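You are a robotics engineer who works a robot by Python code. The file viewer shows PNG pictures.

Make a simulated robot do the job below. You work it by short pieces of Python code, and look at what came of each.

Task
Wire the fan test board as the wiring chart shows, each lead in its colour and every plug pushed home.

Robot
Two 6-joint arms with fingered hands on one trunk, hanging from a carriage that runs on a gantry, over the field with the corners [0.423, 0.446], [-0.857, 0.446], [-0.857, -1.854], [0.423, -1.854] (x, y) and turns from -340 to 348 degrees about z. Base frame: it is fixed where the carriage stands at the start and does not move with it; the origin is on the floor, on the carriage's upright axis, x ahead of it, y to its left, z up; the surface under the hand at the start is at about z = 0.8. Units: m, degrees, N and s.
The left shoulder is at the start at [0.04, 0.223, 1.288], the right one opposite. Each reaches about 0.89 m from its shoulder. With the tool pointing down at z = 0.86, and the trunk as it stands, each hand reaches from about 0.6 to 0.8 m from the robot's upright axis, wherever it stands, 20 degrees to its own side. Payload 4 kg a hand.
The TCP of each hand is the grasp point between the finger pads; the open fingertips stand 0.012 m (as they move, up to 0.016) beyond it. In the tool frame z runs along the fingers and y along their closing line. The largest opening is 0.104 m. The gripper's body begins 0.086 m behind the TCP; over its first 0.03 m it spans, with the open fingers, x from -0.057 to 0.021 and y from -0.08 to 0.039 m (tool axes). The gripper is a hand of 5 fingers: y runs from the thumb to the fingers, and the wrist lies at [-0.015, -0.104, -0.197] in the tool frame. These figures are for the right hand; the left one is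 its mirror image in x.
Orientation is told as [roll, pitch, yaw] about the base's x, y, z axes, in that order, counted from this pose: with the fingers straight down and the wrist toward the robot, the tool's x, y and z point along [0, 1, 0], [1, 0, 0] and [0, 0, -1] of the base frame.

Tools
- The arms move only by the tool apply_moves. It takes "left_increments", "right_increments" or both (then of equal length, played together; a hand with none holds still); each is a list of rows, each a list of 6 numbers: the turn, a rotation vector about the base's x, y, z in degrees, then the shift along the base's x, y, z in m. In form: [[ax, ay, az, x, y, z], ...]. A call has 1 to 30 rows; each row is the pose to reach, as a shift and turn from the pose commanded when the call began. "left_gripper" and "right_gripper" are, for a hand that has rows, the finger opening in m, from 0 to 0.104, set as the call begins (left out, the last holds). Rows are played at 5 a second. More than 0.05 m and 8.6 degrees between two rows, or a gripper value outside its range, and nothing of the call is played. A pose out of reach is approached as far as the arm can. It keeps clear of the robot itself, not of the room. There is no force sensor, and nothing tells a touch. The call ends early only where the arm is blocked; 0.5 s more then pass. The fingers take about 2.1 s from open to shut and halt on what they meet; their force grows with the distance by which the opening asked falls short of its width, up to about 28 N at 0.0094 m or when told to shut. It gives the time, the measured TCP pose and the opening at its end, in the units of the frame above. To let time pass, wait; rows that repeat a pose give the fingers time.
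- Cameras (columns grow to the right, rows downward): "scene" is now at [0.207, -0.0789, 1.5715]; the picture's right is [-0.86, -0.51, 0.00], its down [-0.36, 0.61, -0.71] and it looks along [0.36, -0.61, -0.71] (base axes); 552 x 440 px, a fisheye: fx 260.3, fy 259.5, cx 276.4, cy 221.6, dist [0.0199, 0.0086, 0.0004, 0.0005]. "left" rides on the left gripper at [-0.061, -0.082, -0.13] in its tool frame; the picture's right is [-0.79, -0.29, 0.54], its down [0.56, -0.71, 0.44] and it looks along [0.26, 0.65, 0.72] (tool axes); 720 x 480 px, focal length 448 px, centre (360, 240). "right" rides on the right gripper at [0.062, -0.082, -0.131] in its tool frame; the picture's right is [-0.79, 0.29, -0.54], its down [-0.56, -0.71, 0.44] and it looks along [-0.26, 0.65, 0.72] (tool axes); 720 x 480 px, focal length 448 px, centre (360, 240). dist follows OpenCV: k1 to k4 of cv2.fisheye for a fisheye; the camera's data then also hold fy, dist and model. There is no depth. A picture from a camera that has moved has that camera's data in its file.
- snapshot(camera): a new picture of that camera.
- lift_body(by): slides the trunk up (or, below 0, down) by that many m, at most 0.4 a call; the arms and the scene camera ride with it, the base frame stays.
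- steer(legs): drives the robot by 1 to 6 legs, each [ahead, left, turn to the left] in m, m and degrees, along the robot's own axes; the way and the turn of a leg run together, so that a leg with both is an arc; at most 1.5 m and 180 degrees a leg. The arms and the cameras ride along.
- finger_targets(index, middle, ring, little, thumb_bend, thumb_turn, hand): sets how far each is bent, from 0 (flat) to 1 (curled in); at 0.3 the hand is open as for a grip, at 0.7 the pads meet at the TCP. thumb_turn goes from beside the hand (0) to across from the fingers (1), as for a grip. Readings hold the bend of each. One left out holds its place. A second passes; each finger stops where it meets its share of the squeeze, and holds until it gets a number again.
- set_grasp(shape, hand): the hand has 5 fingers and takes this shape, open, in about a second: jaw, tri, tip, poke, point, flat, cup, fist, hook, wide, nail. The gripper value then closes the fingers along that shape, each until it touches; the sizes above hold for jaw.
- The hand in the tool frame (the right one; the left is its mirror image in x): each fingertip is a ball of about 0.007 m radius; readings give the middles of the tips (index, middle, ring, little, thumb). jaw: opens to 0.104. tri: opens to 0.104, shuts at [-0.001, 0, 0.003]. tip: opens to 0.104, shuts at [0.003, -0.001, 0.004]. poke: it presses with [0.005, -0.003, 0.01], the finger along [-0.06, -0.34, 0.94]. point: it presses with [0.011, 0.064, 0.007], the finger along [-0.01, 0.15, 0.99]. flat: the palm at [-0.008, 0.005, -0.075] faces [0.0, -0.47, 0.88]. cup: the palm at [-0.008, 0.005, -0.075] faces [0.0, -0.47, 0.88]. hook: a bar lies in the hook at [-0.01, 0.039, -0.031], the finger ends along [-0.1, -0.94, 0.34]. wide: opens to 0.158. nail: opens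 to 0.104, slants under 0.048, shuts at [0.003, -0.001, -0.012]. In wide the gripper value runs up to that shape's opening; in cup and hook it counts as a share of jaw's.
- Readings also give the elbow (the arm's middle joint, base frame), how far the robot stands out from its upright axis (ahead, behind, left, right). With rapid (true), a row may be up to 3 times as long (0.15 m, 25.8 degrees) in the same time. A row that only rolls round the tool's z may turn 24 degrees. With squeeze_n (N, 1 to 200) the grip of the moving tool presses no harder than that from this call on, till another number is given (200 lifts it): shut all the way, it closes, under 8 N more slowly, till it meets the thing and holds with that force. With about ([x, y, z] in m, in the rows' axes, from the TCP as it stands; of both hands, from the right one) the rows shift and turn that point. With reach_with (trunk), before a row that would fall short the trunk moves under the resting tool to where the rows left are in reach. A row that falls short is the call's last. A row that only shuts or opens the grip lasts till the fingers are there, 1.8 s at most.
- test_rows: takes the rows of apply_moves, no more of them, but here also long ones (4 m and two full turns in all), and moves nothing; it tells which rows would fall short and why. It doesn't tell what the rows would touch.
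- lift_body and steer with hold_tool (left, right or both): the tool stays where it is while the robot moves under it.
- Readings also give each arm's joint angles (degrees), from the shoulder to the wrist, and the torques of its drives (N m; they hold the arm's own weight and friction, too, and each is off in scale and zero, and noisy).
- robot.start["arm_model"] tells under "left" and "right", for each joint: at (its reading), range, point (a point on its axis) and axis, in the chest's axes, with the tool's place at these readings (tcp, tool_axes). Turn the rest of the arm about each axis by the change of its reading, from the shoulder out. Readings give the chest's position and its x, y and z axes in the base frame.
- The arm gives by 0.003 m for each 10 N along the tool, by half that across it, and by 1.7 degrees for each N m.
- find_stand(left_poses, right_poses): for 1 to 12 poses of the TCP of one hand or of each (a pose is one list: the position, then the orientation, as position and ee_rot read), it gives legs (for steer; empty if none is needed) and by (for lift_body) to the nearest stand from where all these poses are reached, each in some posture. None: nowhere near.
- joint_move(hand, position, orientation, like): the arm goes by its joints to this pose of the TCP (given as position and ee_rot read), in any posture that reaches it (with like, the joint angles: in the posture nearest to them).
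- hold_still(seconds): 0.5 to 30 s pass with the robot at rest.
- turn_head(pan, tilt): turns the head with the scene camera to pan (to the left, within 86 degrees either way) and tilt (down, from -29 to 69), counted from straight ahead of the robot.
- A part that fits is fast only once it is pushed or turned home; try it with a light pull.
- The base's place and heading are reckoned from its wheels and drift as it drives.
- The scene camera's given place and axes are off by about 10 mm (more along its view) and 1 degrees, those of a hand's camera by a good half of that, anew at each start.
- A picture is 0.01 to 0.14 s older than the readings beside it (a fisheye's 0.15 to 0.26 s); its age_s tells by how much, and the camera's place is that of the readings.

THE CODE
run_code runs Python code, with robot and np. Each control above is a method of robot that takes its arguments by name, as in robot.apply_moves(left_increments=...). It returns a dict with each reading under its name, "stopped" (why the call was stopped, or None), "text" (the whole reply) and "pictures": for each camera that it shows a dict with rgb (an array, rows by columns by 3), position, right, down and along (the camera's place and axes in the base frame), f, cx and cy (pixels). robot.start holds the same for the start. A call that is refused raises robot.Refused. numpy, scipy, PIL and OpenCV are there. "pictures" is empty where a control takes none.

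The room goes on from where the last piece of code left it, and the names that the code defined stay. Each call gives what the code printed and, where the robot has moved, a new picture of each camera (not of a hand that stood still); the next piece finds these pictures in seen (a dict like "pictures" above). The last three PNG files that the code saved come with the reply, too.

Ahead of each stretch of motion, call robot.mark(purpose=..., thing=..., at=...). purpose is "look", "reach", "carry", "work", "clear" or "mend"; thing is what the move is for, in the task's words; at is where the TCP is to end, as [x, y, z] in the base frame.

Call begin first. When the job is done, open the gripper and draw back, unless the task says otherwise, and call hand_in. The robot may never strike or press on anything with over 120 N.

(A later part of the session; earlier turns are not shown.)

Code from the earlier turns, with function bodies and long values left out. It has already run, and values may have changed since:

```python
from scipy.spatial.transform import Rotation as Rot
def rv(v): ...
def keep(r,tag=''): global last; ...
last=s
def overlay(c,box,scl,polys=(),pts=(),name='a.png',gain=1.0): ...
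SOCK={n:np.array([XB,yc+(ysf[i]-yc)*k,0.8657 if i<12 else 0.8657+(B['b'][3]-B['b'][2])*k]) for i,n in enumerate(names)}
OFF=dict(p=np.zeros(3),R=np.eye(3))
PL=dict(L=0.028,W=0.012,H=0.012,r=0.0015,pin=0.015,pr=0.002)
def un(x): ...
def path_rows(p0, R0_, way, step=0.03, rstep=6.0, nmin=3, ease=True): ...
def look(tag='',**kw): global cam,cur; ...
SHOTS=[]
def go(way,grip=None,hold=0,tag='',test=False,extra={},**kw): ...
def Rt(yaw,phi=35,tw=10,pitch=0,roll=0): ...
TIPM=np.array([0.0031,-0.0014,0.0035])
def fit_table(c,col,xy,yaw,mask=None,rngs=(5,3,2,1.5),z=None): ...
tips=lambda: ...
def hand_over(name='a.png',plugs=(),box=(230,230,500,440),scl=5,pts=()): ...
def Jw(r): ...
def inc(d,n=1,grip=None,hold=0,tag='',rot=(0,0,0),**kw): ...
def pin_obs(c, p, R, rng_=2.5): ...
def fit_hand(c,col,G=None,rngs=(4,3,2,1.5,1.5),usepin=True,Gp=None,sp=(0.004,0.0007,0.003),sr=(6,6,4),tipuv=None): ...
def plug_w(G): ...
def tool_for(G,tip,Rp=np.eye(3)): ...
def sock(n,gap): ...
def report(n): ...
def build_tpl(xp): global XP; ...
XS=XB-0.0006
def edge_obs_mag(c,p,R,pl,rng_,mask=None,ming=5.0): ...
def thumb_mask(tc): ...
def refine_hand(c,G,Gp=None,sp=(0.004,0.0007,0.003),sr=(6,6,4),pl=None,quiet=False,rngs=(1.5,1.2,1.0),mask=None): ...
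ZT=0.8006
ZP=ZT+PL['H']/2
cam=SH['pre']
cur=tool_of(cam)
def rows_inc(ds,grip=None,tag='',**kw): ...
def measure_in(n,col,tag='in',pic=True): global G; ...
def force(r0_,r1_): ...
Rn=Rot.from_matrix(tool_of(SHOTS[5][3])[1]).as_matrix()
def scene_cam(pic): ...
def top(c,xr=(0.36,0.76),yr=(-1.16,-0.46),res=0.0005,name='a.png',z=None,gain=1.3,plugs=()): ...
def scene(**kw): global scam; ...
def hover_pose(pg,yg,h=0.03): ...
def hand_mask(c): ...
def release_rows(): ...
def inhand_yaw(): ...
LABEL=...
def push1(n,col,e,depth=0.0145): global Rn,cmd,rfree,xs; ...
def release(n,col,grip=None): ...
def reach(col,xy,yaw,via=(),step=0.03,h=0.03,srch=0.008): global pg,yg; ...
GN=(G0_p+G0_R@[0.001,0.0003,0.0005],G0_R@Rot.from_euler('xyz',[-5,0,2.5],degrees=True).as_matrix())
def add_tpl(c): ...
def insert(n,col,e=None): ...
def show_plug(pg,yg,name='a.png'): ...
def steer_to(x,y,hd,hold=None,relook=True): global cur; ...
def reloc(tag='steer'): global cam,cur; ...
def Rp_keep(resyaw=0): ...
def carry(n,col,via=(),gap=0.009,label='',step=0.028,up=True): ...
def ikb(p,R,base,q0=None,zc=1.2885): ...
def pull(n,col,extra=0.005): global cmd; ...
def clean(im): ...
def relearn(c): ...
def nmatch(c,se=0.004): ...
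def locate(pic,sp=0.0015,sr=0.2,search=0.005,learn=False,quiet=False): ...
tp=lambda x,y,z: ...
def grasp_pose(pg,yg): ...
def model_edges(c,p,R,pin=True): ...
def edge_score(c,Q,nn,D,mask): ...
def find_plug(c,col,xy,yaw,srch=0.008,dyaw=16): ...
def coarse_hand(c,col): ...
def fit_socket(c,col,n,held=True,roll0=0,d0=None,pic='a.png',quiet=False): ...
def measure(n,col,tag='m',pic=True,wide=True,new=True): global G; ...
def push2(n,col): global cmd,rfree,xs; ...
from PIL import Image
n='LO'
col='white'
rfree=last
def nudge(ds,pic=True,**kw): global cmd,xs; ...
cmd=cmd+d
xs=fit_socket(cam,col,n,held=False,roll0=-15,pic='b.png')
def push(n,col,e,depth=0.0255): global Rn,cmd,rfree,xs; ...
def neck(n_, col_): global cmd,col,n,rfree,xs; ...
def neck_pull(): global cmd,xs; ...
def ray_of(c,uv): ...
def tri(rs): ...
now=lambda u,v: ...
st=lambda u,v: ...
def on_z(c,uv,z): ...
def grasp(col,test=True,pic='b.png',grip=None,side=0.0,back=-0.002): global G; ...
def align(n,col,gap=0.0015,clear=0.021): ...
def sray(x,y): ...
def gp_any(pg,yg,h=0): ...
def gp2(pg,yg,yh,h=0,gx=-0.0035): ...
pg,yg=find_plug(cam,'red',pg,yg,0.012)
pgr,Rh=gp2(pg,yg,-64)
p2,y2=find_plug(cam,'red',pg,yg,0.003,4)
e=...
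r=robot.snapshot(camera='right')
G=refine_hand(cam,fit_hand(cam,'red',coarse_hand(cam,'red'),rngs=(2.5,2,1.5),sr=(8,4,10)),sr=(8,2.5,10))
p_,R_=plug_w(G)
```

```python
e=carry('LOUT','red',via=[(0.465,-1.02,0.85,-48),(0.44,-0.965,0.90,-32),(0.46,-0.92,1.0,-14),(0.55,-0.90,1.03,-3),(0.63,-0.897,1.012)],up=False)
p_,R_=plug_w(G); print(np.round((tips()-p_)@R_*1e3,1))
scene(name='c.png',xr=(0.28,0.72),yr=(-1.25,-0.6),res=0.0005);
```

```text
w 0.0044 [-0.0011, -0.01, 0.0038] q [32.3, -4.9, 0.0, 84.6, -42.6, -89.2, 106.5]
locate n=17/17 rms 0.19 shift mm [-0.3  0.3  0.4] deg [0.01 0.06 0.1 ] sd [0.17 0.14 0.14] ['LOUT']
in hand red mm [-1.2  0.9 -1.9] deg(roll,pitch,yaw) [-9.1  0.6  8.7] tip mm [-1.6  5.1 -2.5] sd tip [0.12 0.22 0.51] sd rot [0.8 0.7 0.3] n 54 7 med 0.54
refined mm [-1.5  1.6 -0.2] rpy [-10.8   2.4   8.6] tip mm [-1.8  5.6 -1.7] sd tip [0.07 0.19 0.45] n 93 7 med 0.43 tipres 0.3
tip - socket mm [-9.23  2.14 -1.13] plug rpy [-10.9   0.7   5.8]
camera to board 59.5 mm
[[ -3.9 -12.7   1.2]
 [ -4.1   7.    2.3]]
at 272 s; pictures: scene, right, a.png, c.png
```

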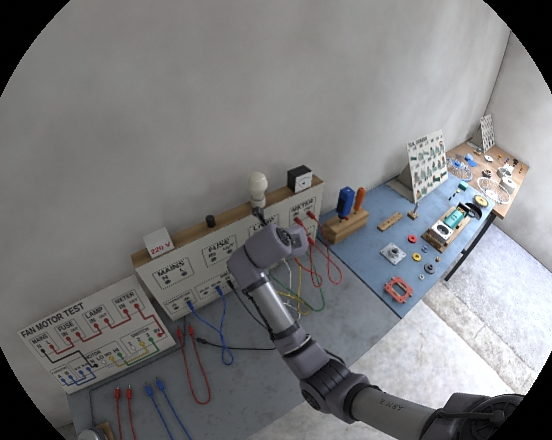

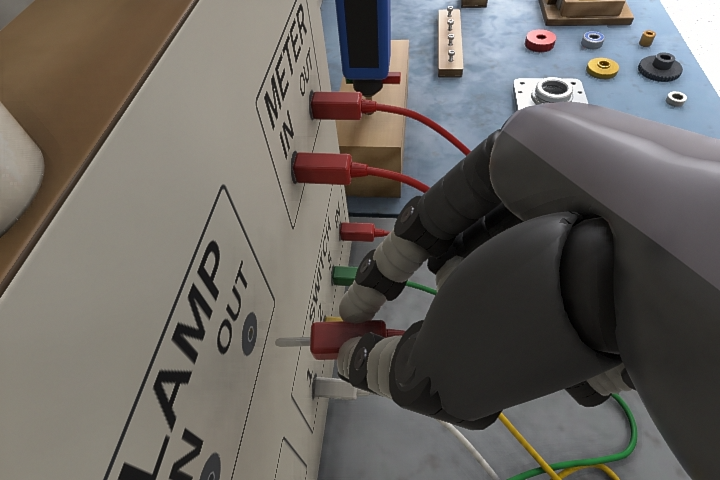

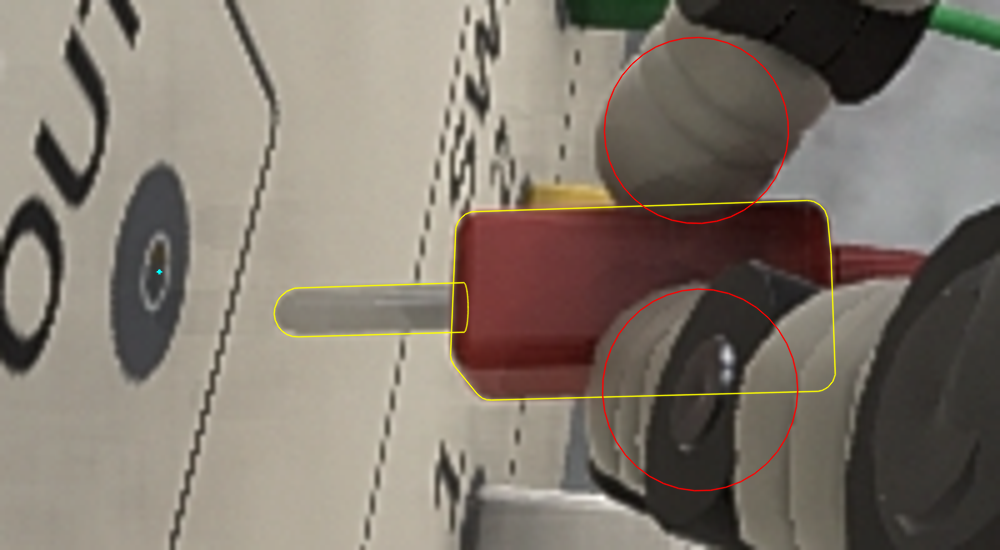

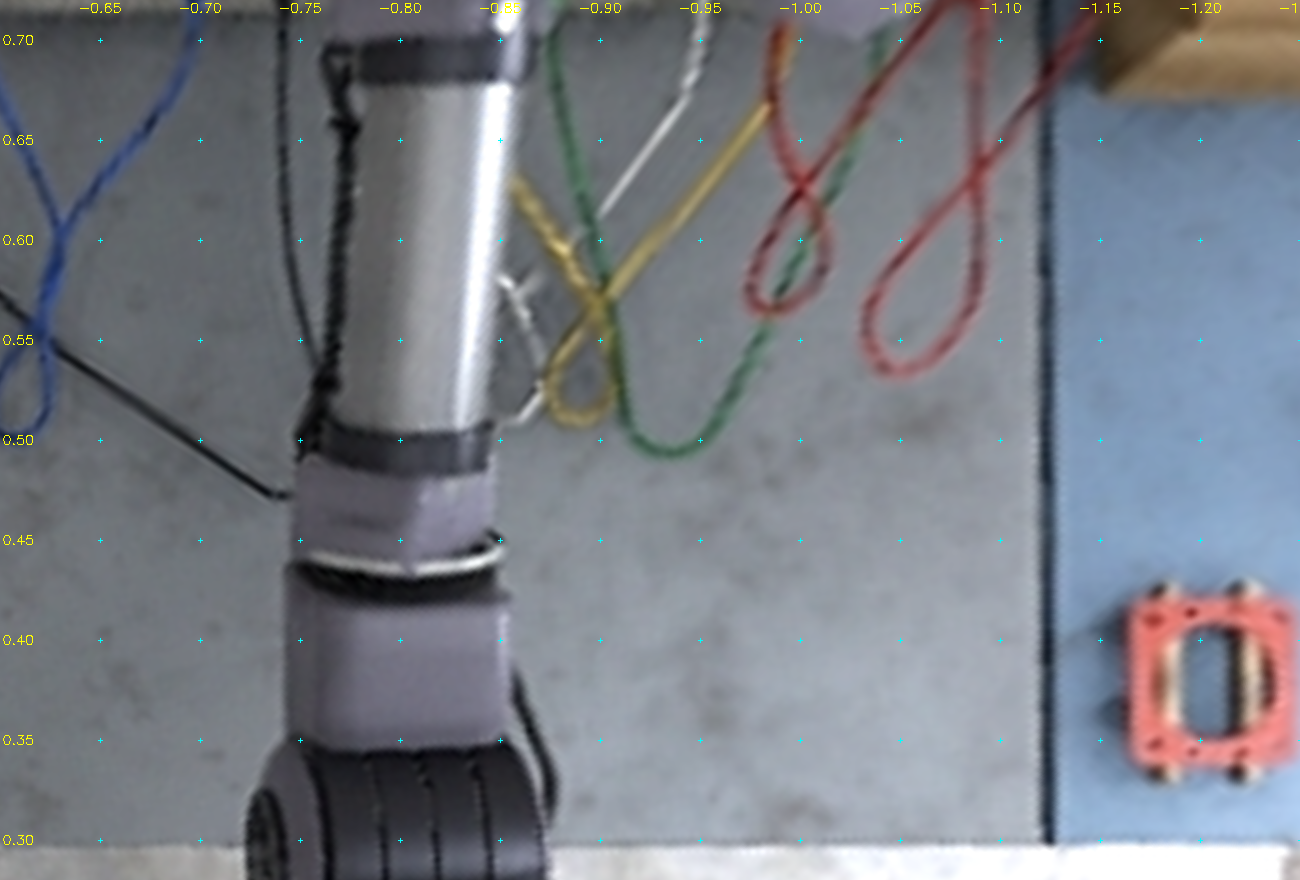

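```python
ok=insert('LOUT','red'); print(ok)
```

```text
aim yaw 1.0 pitch 0.0 clear 26.1
locate n=13/13 rms 0.14 shift mm [-0.4 -1.1  0.8] deg [-0.03  0.   -0.04] sd [0.22 0.14 0.19] ['LOUT']
in hand red mm [-1.2  1.  -1.5] deg(roll,pitch,yaw) [-10.4  -0.9   9.4] tip mm [-1.6  5.6 -1.5] sd tip [0.12 0.28 0.71] sd rot [0.8 1.1 0.4] n 60 7 med 0.45
refined mm [-1.5  1.7 -0. ] rpy [-10.5   2.2   8.6] tip mm [-1.8  5.7 -1.4] sd tip [0.07 0.22 0.55] n 93 7 med 0.35 tipres -3.3
tip - socket mm [-1.52 -0.31  0.95] plug rpy [-10.6  -0.    1.5]
camera to board 47.9 mm
tips at start [[-33.1, -13.4, 4.4], [-33.8, 6.1, 1.7]]
F [13.2  0.6 -1.9] tips [[-33.3, -12.0, 5.7], [-36.5, 5.0, 1.8]]
socket LOUT red gap mm -0.23 rpy [-12.8   0.8  -0.8] n 74 feat 5
camera to board 27.0 mm lag [6.6 1.  1.3] tips [[-12.9, -9.4, 5.1], [-16.0, 7.6, 1.1]]
socket LOUT red gap mm -0.22 rpy [-14.3  -1.9  -1.1] n 84 feat 7
pull F [-4.   0.7  1.2]
True
at 275 s; pictures: scene, right, a.png, b.png
```

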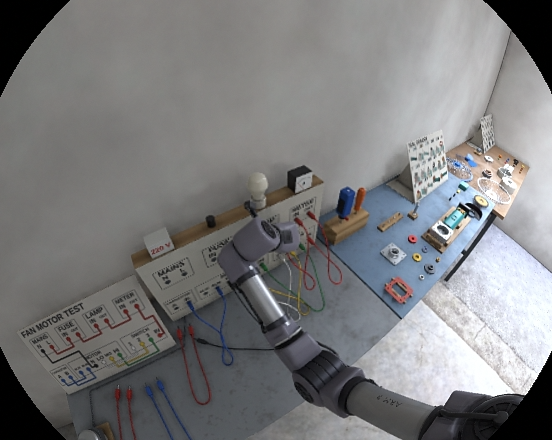

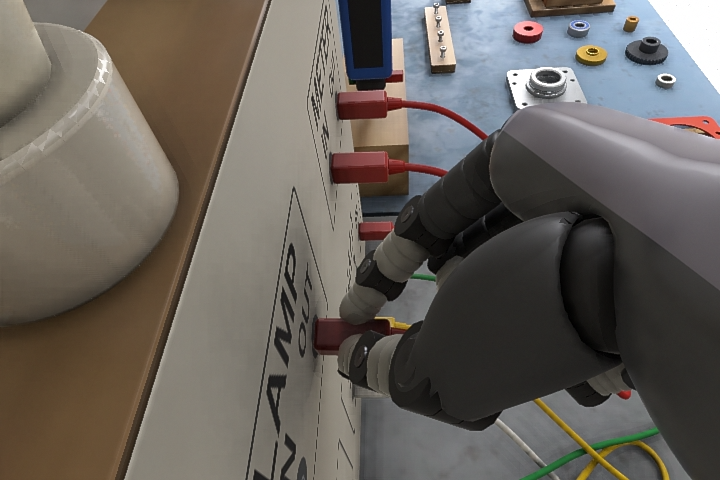

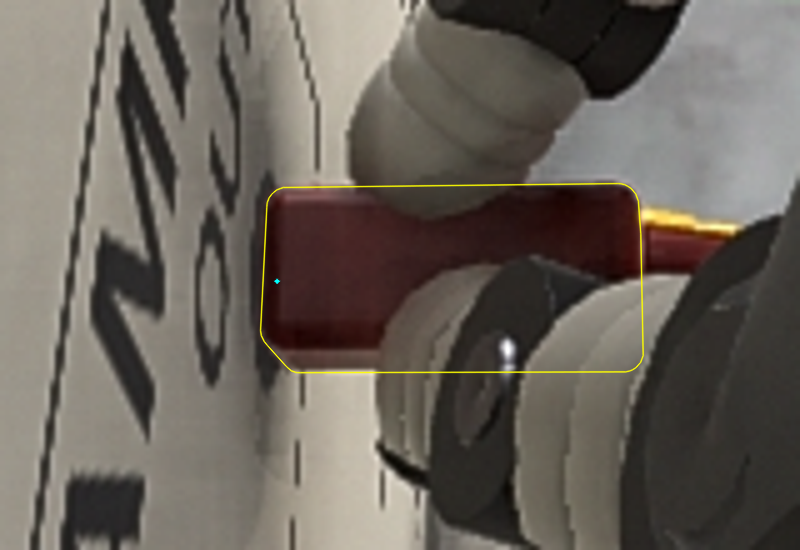

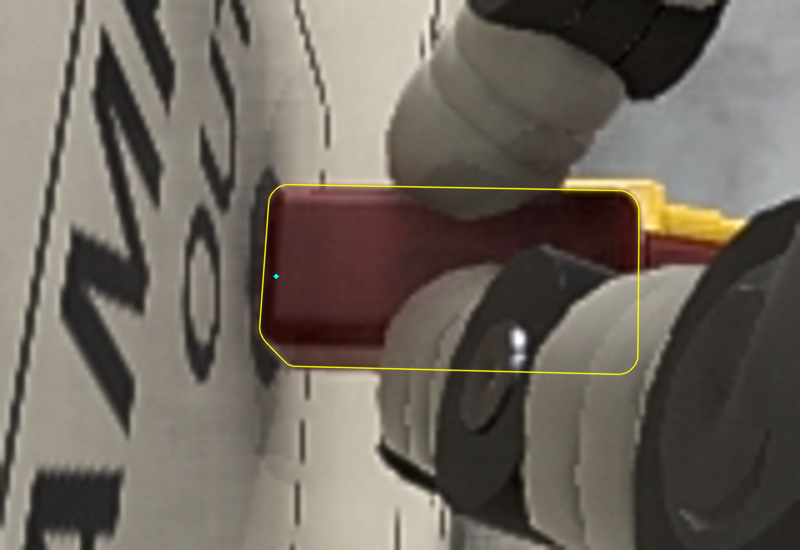

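```python
release('LOUT','red')
W=[hover_pose([0.657,-0.553,ZP],-13),grasp_pose([0.657,-0.553,ZP],-13),(np.array([0.57,-0.62,1.10]),Rt(0)),(np.array([0.58,-0.75,1.08]),Rt(0)),tool_for(GN,sock('LIN',-0.025)),grasp_pose([0.66,-0.52,ZP],50),tool_for(GN,sock('FOUT',-0.025))]
for b in [(0.04,-0.25,0),(0.04,-0.22,0),(0.04,-0.27,10),(0.04,-0.24,10),(0.04,-0.21,10),(0.04,-0.18,10)]:
    print(b)
    for w in W: print('   ',ikb(*w,b))
print(cur[0])
```

```text
socket LOUT red gap mm -0.26 rpy [-11.4  -2.4  -0.6] n 141 feat 14
(0.04, -0.25, 0)
    ([22, -11, 0, 68, -53, -78, 131], np.True_, 12)
    ([24, -10, 0, 59, -53, -74, 136], np.True_, 13)
    ([31, -2, 0, 112, -41, -110, 86], np.True_, 5)
    ([26, 26, 0, 108, -11, -107, 100], np.True_, 8)
    ([46, 25, 0, 57, -10, -76, 101], np.True_, 39)
    ([14, 2, 0, 82, -2, -53, 60], np.True_, 25)
    ([41, 17, 0, 69, -17, -85, 105], np.True_, 30)
(0.04, -0.22, 0)
    ([22, -8, 0, 69, -50, -78, 129], np.True_, 15)
    ([24, -7, 0, 60, -50, -73, 134], np.True_, 16)
    ([31, 5, 0, 113, -34, -112, 88], np.True_, 3)
    ([25, 32, 0, 106, -5, -104, 103], np.True_, 11)
    ([49, 27, 0, 51, -8, -72, 99], np.True_, 43)
    ([15, 6, 0, 82, 2, -52, 59], np.True_, 29)
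    ([42, 20, 0, 66, -14, -82, 104], np.True_, 33)
(0.04, -0.27, 10)
    ([16, -4, 0, 78, -47, -86, 133], np.True_, 19)
    ([18, -3, 0, 71, -47, -81, 137], np.True_, 20)
    ([25, 13, 0, 122, -33, -115, 94], np.False_, 0)
    ([1, 62, 0, 123, 20, -107, 138], np.True_, 8)
    ([29, 41, 0, 75, 4, -83, 111], np.True_, 32)
    ([5, 12, 0, 91, -2, -54, 73], np.True_, 35)
    ([28, 31, 0, 84, -6, -93, 113], np.True_, 22)
(0.04, -0.24, 10)
    ([15, 0, 0, 80, -43, -85, 132], np.True_, 23)
    ([17, 1, 0, 72, -43, -81, 136], np.True_, 24)
    ([22, 21, 0, 123, -23, -115, 100], np.False_, 0)
    ([-11, 82, 0, 123, 35, -94, 155], np.False_, 17)
    ([30, 44, 0, 70, 6, -80, 110], np.True_, 35)
    ([4, 16, 0, 91, 3, -52, 74], np.True_, 39)
    ([28, 35, 0, 82, -2, -90, 113], np.True_, 25)
(0.04, -0.21, 10)
    ([15, 4, 0, 81, -39, -85, 131], np.True_, 27)
    ([16, 5, 0, 73, -40, -80, 135], np.True_, 28)
    ([19, 31, 0, 125, -11, -115, 109], np.False_, 0)
    ([-13, 85, 0, 121, 41, -91, 155], np.False_, 17)
    ([32, 45, 0, 64, 8, -76, 107], np.True_, 39)
    ([3, 21, 0, 90, 7, -51, 74], np.True_, 44)
    ([28, 38, 0, 78, 1, -87, 113], np.True_, 28)
(0.04, -0.18, 10)
    ([14, 8, 0, 81, -35, -84, 131], np.True_, 31)
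    ([16, 8, 0, 73, -36, -79, 135], np.True_, 31)
    ([13, 44, 0, 126, 4, -115, 121], np.False_, 0)
    ([-20, 95, 0, 117, 46, -82, 160], np.False_, 12)
    ([36, 46, 0, 57, 9, -72, 103], np.True_, 43)
    ([3, 25, 0, 89, 11, -49, 74], np.True_, 48)
    ([29, 41, 0, 75, 4, -83, 111], np.True_, 32)
[ 0.6724 -0.8962  1.0335]
at 277 s; pictures: scene, right, c.png
```

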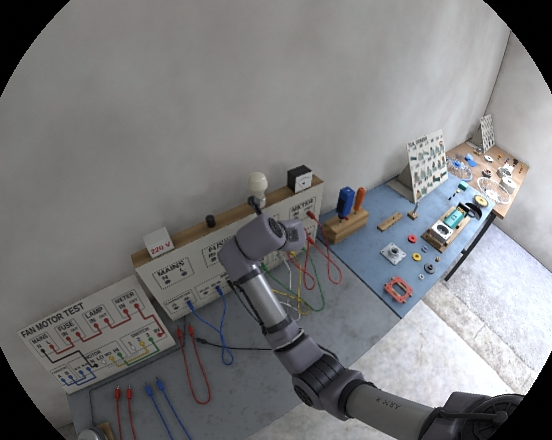

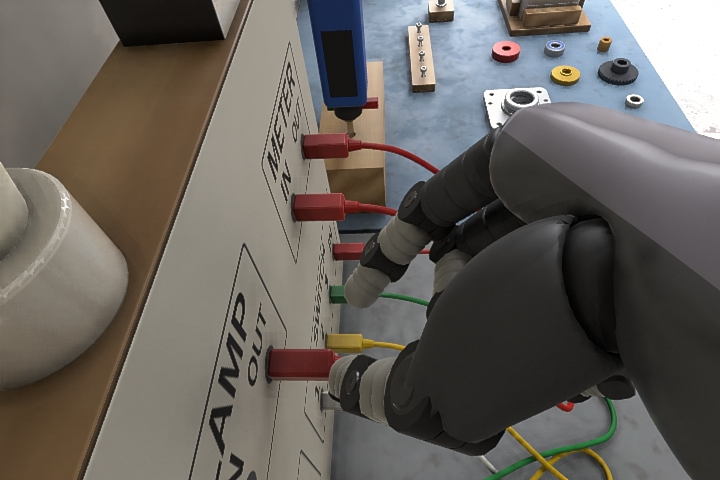

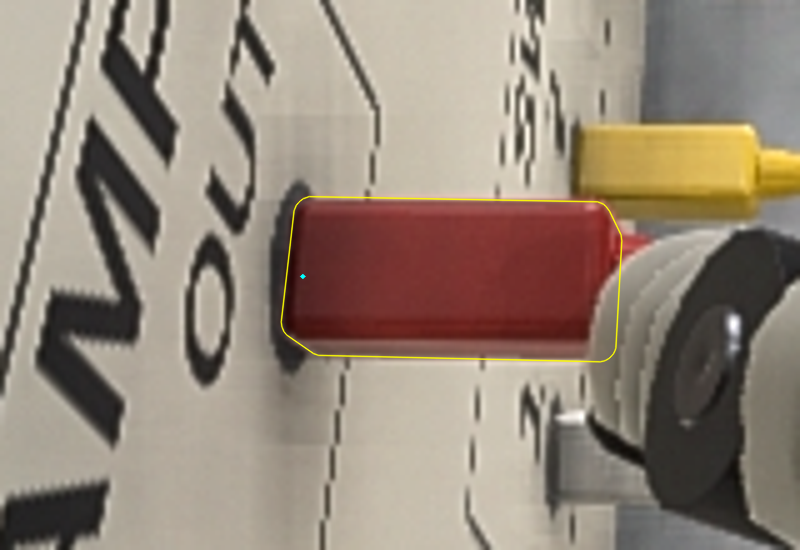

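```python
robot.mark(purpose='reach',thing='red lead plug',at=grasp_pose([0.657,-0.553,ZP],-13)[0].tolist())
steer_to(0.02,-0.22,0); print(cur[0],last['stopped'])
p1,y1=find_plug(SHOTS[107][3],'red',[0.657,-0.553],-13,0.01)
reach('red',[0.657,-0.552],-13,via=[(0.635,-0.55,0.92,-9)])
Image.fromarray(cam['rgb']).save('b.png')
```

```text
base [0.0224, -0.2313, -0.2] q [35.8, -6.4, 0.0, 84.0, -46.0, -93.5, 108.5]
locate n=29/29 rms 0.17 shift mm [ 0.6 -0.7 -0.1] deg [-0.    0.05 -0.08] sd [0.18 0.12 0.17] ['N', 'L', 'FIN', 'FOUT']
OFF [ 0.7 -2.  -1.2] 0.09
[ 0.6543 -0.5766  1.0329] None
plug red [  0.6561  -0.5531 -13.7979] n 86 med 0.25
q [25.6, -8.6, 0.0, 63.6, -50.7, -76.9, 131.1]
locate n=9/9 rms 0.09 shift mm [ 0.5 -1.1  0. ] deg [-0.01  0.    0.1 ] sd [0.23 0.14 0.22] ['A', 'AUX']
plug red [  0.6575  -0.5527 -15.1659] n 116 med 0.18
at 282 s; pictures: scene, right, left, a.png, b.png
```

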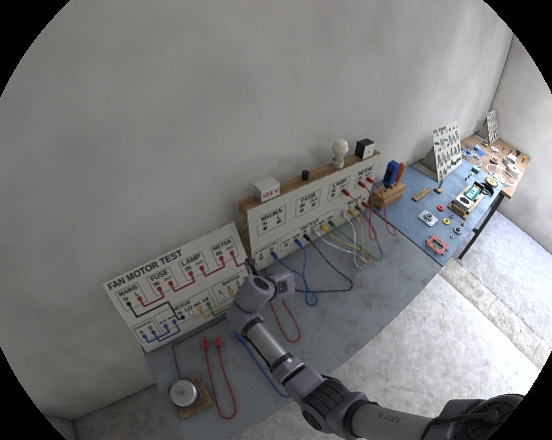

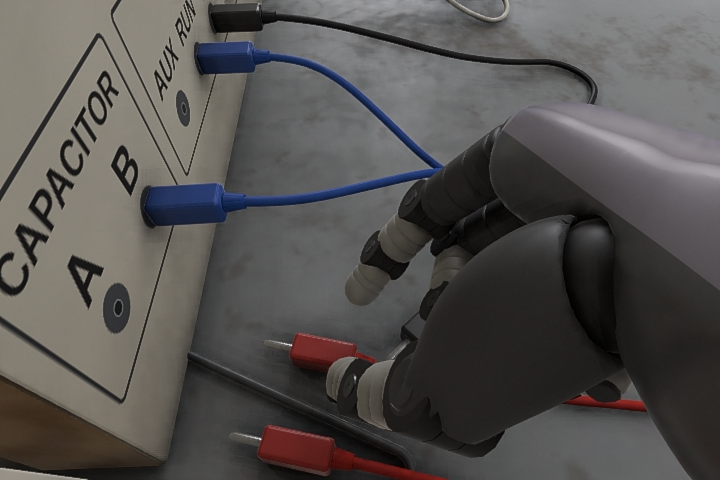

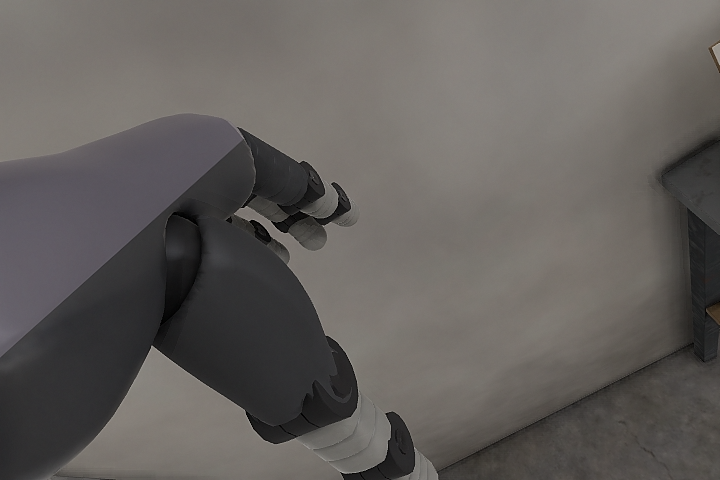

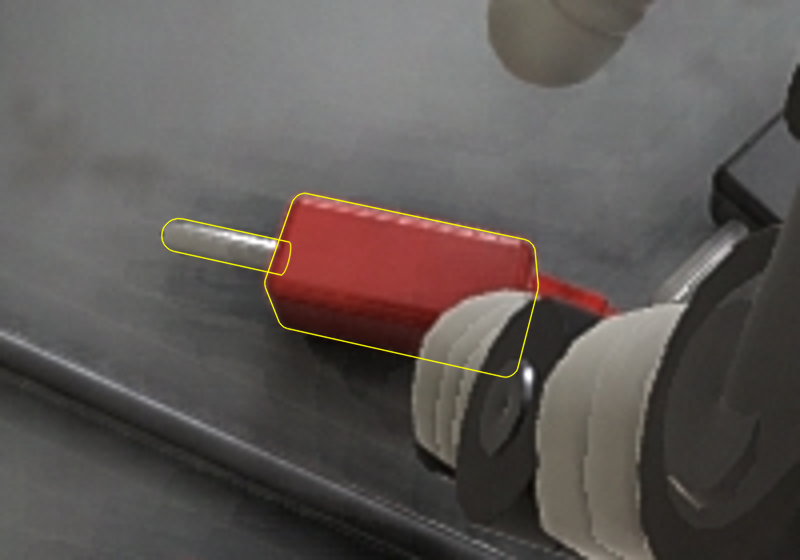

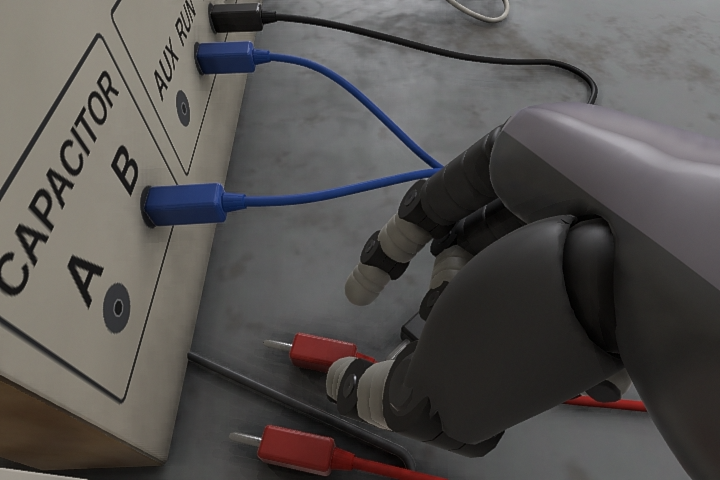

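```python
Rq=rv([0,0,yg])
for uv in [(300,406),(330,420)]:
    print(np.round((on_z(cam,uv,ZT+0.002)-pg)@Rq*1e3,1))
grasp('red',grip=0.019,side=-0.0005)
dd=np.linalg.norm(np.diff(tips(),axis=0)); print(dd)
if 0.017<dd<0.026:
    c_=cur[0]
    e=carry('LIN','red',via=[(c_[0]-0.002,c_[1]+0.007,0.826,-12),(0.625,-0.548,0.90,-8),(0.59,-0.57,1.0,-4),(0.575,-0.63,1.085),(0.585,-0.75,1.075),(0.635,-0.835,1.018)],up=False)
    p_,R_=plug_w(G); print(np.round((tips()-p_)@R_*1e3,1))
    scene(name='c.png',xr=(0.36,0.76),yr=(-0.9,-0.3),res=0.0005)
```

```text
[ 4.2 22.2 -4. ]
[-9.5 24.7 -4. ]
plug red [  0.6576  -0.5527 -15.5657] n 121 med 0.30
down err mm [-1.7 -1.6  0.3] n 4
w 0.0061 tips z [0.8095 0.809 ] [-0.0015, -0.013, 0.0033]
0.023021077298858068
w 0.0082 [0.0009, -0.0129, 0.0029] q [42.3, 27.0, 0.0, 60.7, -11.1, -73.9, 99.7]
locate n=7/7 rms 0.19 shift mm [ 0.   0.5 -0.1] deg [0.06 0.03 0.11] sd [0.23 0.19 0.19] ['LIN']
in hand red mm [1.  0.3 0.5] deg(roll,pitch,yaw) [-3.7 -8.   0. ] tip mm [0.7 0.4 4.4] sd tip [0.09 0.21 0.47] sd rot [0.7 0.6 0.3] n 76 7 med 0.63
refined mm [0.9 0.6 1.6] rpy [-5.2 -6.8  1.1] tip mm [0.7 1.3 4.9] sd tip [0.08 0.21 0.48] n 105 7 med 0.44 tipres 1.8
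tip - socket mm [-9.98  0.78  4.03] plug rpy [-5.1 -6.5  0.2]
camera to board 56.8 mm
[[ -4.5 -12.8   0.1]
 [ -5.4  10.    3.2]]
at 290 s; pictures: scene, right, b.png, a.png, c.png
```

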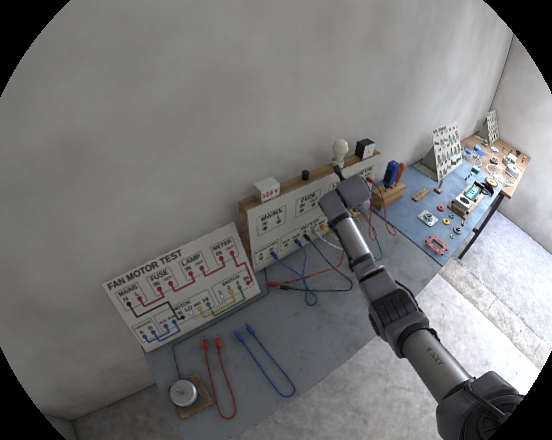

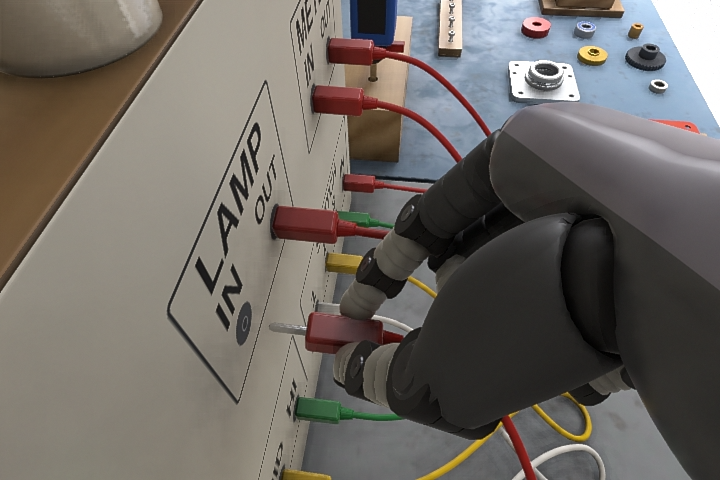

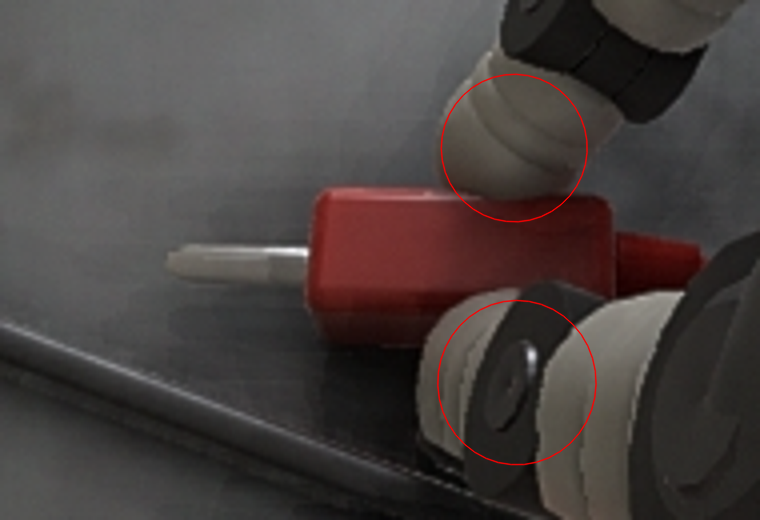

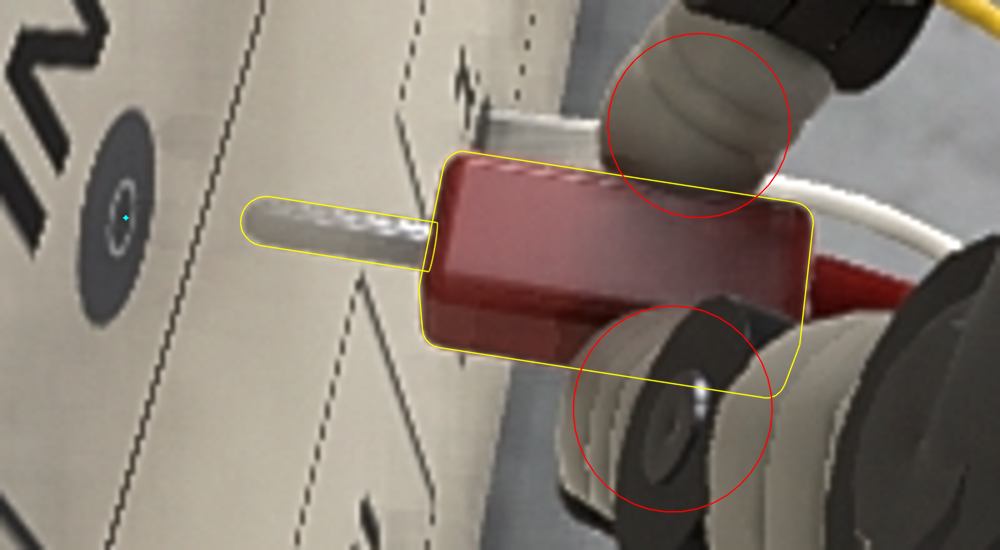

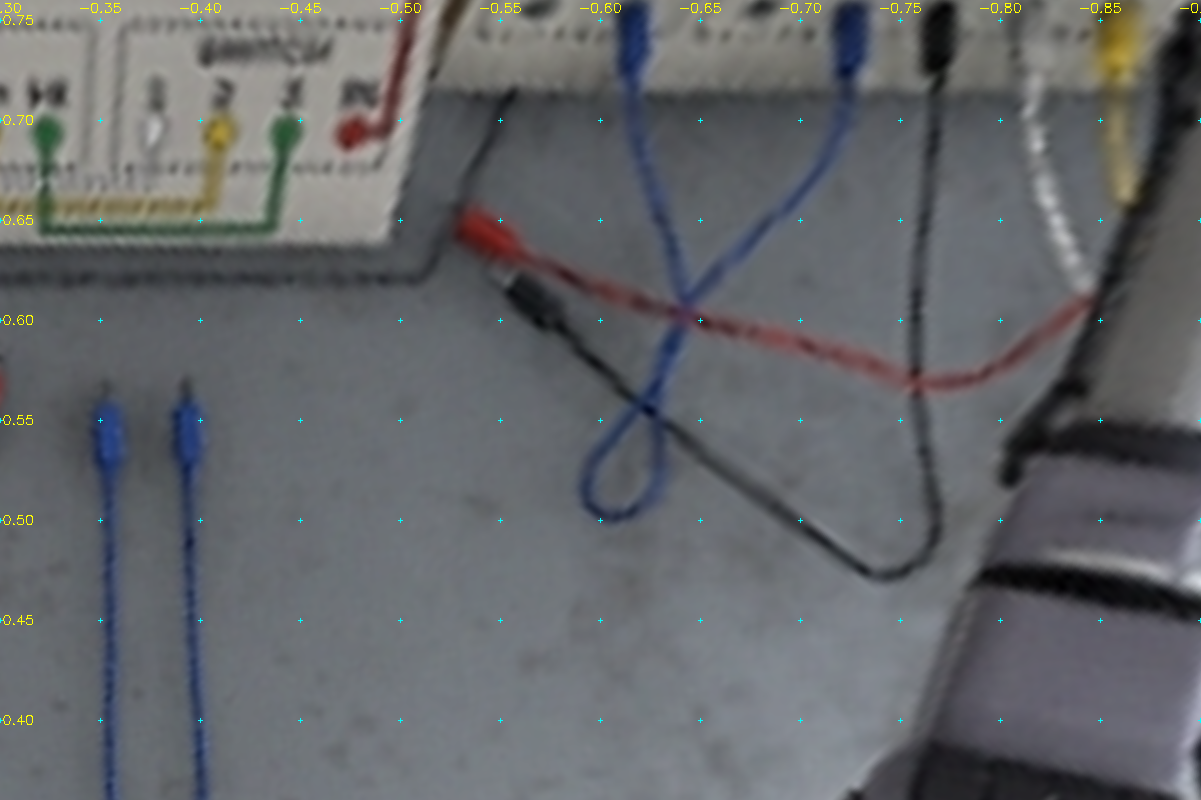

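```python
e=align('LIN','red'); p_,R_=plug_w(G); print(np.round((tips()-p_)@R_*1e3,1))
```

```text
aim yaw 1.5 pitch -4.0 clear 21.4
locate n=6/6 rms 0.36 shift mm [ 1.1  1.  -0. ] deg [ 0.12 -0.01  0.05] sd [0.31 0.27 0.25] ['LIN']
in hand red mm [0.9 0.3 0.8] deg(roll,pitch,yaw) [-5.4 -9.4  3.1] tip mm [0.5 2.  5.3] sd tip [0.1  0.24 0.57] sd rot [0.7 0.7 0.3] n 69 7 med 0.61
refined mm [1.  0.3 0.9] rpy [-4.6 -6.1  2.4] tip mm [0.8 1.5 3.8] sd tip [0.07 0.19 0.43] n 107 7 med 0.37 tipres -1.3
tip - socket mm [-0.78 -0.74 -2.42] plug rpy [-4.7 -3.3  2.3]
camera to board 42.3 mm
[[ -4.8 -12.3   0.9]
 [ -5.8  10.9   3.3]]
at 292 s; pictures: scene, right, a.png
```

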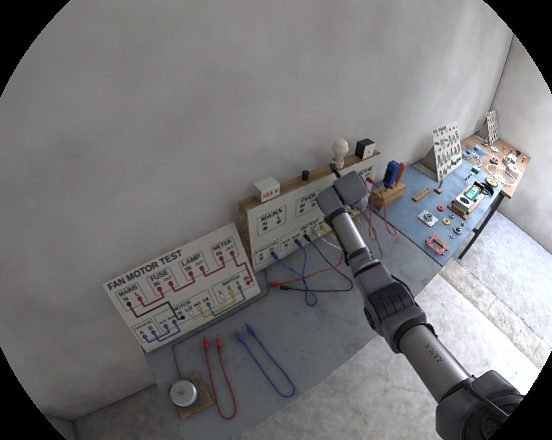

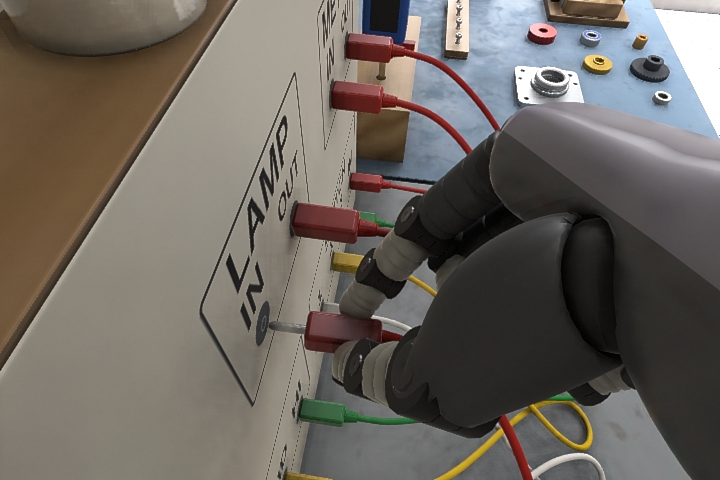

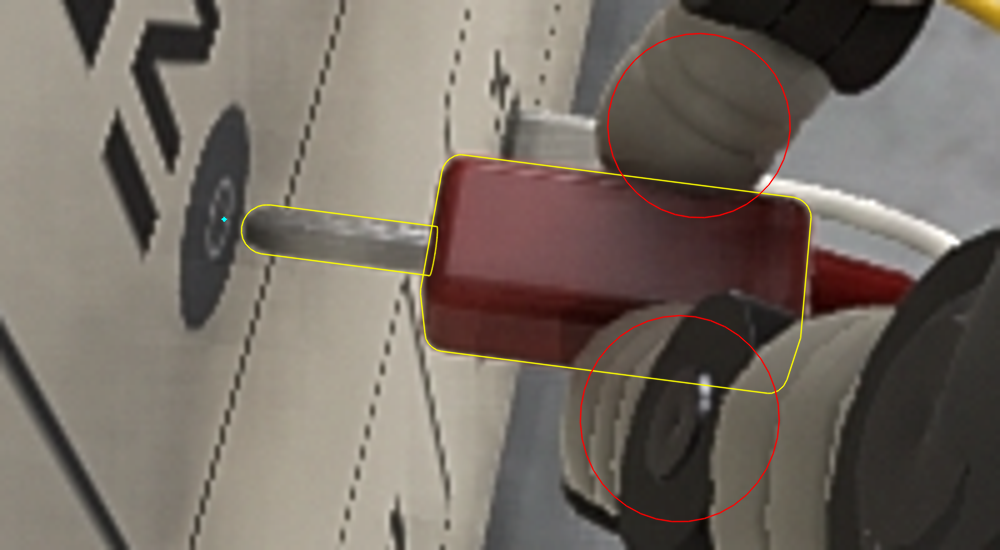

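```python
x=push('LIN','red',np.array([-0.0008,-0.0004,-0.0017]))
if x[0]<0.0004: x=pull('LIN','red')
```

```text
tips at start [[-33.1, -14.3, -2.4], [-35.1, 9.1, -2.0]]
F [8.1 4.  0.6] tips [[-33.2, -9.7, -1.3], [-38.6, 4.4, -1.4]]
socket LIN red gap mm 3.97 rpy [-4.4 -0.1  0.9] n 77 feat 2
camera to board 20.3 mm lag [5.  2.  0.9] tips [[-11.9, -7.5, 2.3], [-17.2, 6.5, 2.1]]
at 294 s; pictures: scene, right, a.png
```

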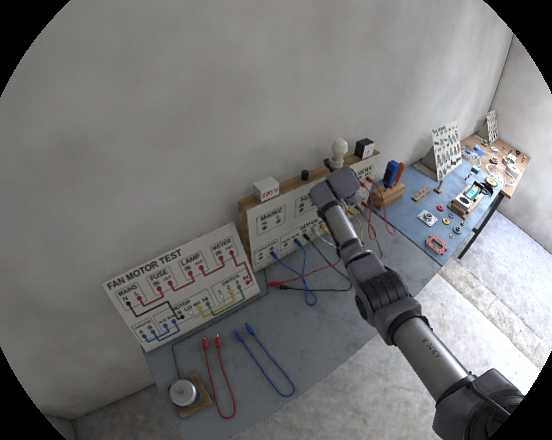

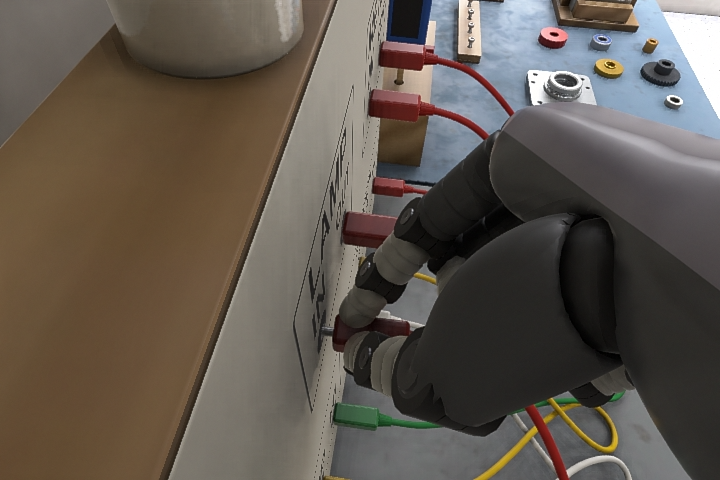

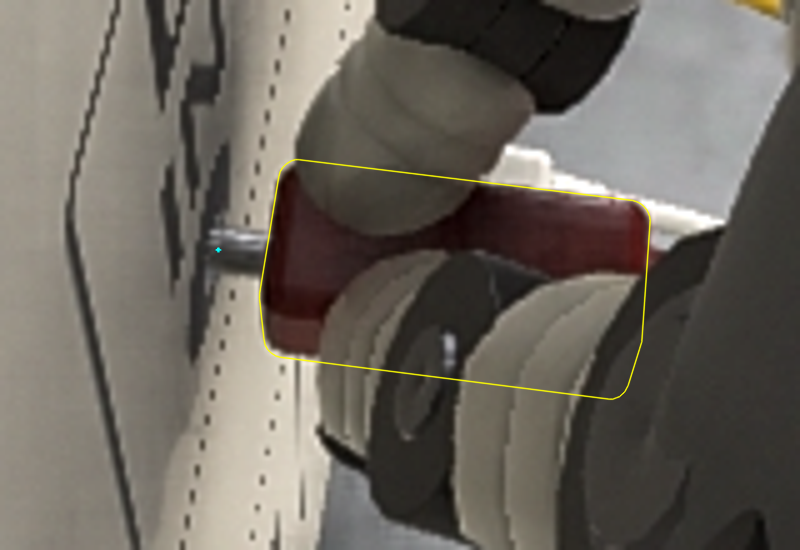

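```python
def neck_back(n_,col_,dz=-0.003,dy=0.0):
    global cmd,rfree,xs,n,col
    n,col=n_,col_; gap=max(xs[0],0); R=Rt(-1); tgt=np.array([XS-gap-PL['L']-0.0095,SOCK[n][1]+dy,SOCK[n][2]+dz])-R@TIPM
    robot.mark(purpose='work',thing='press the %s plug home in %s'%(col,LABEL[n]),at=(tgt+[gap+0.003,0,0.003]).tolist())
    d=tgt-cmd; lag=cur[0]-cmd; rot=Rot.from_matrix(R@Rn.T).as_rotvec(degrees=True)@OFF['R']
    ds=[(lag*[0.8,1,0],0),(lag*[1,1,0],0),(lag*[1,1,0]+[-0.003,0,0],0),(lag*0.5+d*0.5,0.5),(d,1),(d,1)]
    keep(robot.apply_moves(right_increments=[np.r_[rot*t,np.array(v)@OFF['R']].tolist() for v,t in ds],right_gripper=0.020))
    look('back',quiet=True); xs=fit_socket(cam,col,n,held=False,roll0=-3,pic='b.png'); rfree=last
    Rq=Rot.from_euler('xyz',xs[1:],degrees=True).as_matrix(); b=-Rq[:,0]*42
    print(np.round((tips()-sock(n,0))*1e3,1).tolist(),'neck',np.round(b,1),'perp at neck %.1f'%(0.897*b[1]-0.442*b[2]))
    overlay(cam,(220,250,420,400),5,[],name='a.png',gain=1.6)
neck_back('LIN','red')
```

```text
socket LIN red gap mm 4.06 rpy [-9.  -1.2 -0.2] n 172 feat 6
[[-40.0, -18.2, -1.4], [-41.2, 16.6, -1.8]] neck [-42.    0.1  -0.9] perp at neck 0.5
at 296 s; pictures: scene, right, b.png, a.png
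```

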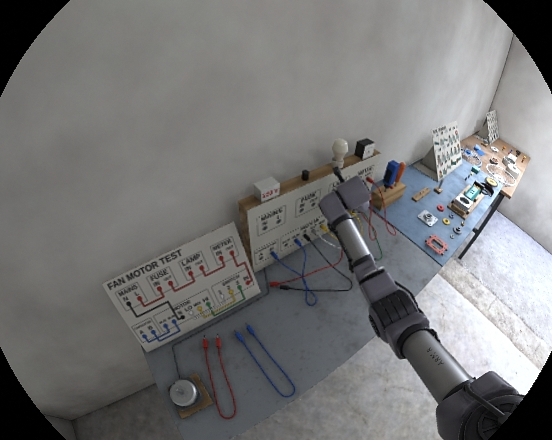

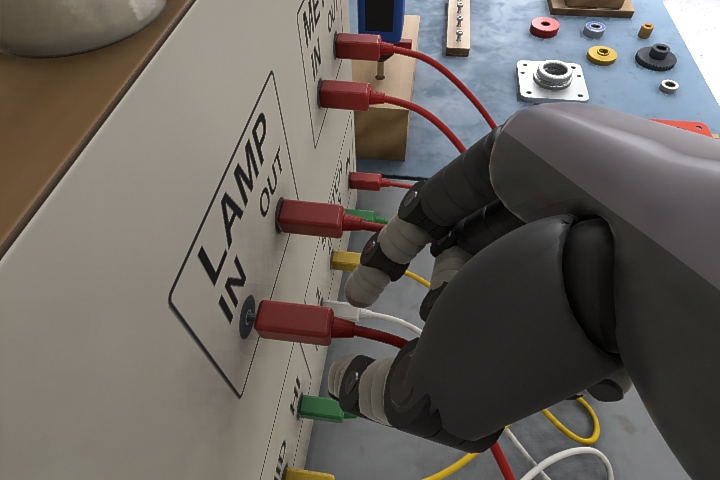

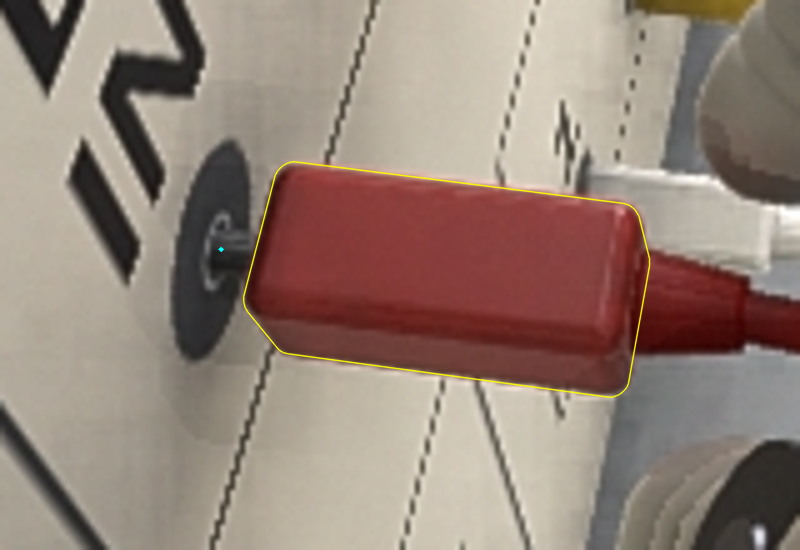

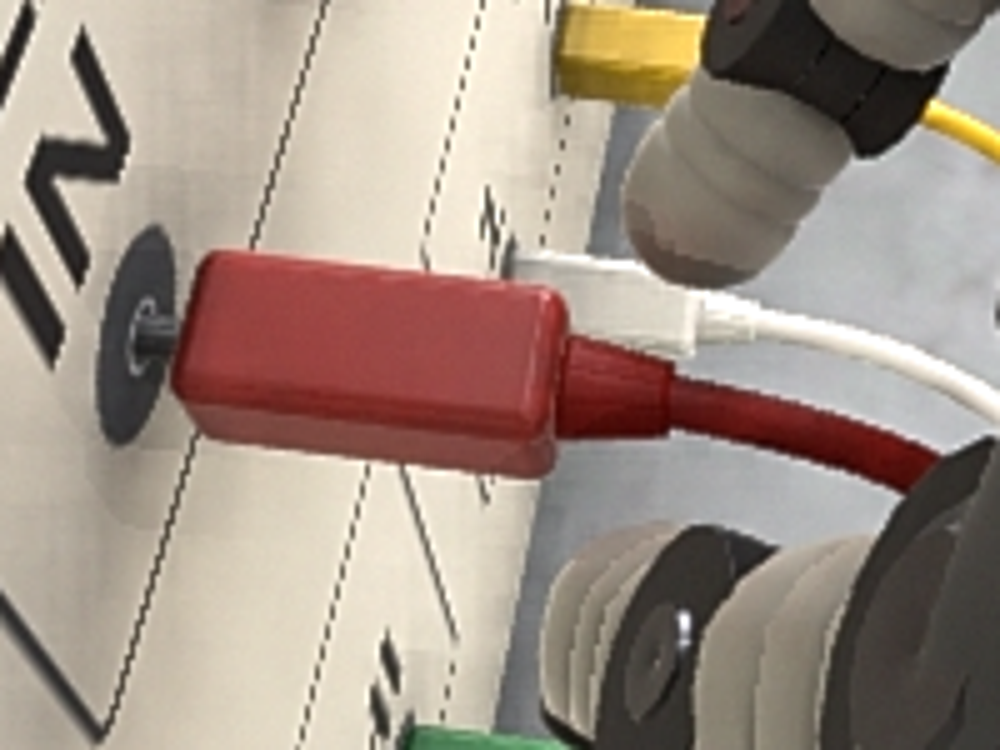

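```python
cmd=cur[0].copy()
ds=[[0.001,0,0.0003]]*3+[[0.0015,0,0.001]]+[[x,0.0008*t,0.001+0.002*t] for x,t in zip(np.linspace(0.004,0.0165,5),np.linspace(0.2,1,5))]+[[0.0165,0.0008,0.003]]
nudge(ds,grip=0.0,squeeze_n=12)
if xs[0]<0.0005: print(neck_pull())
```

```text
socket LIN red gap mm 3.83 rpy [-10.5   0.5   4.6] n 156 feat 6
0.0025 [[-34.0, -11.6, -1.4], [-40.2, 3.8, -2.3]] F [21.6  2.6  1.8] lag [10.8  3.3  2.5] perp at neck -3.2
at 298 s; pictures: scene, right, left, c.png, a.png
```

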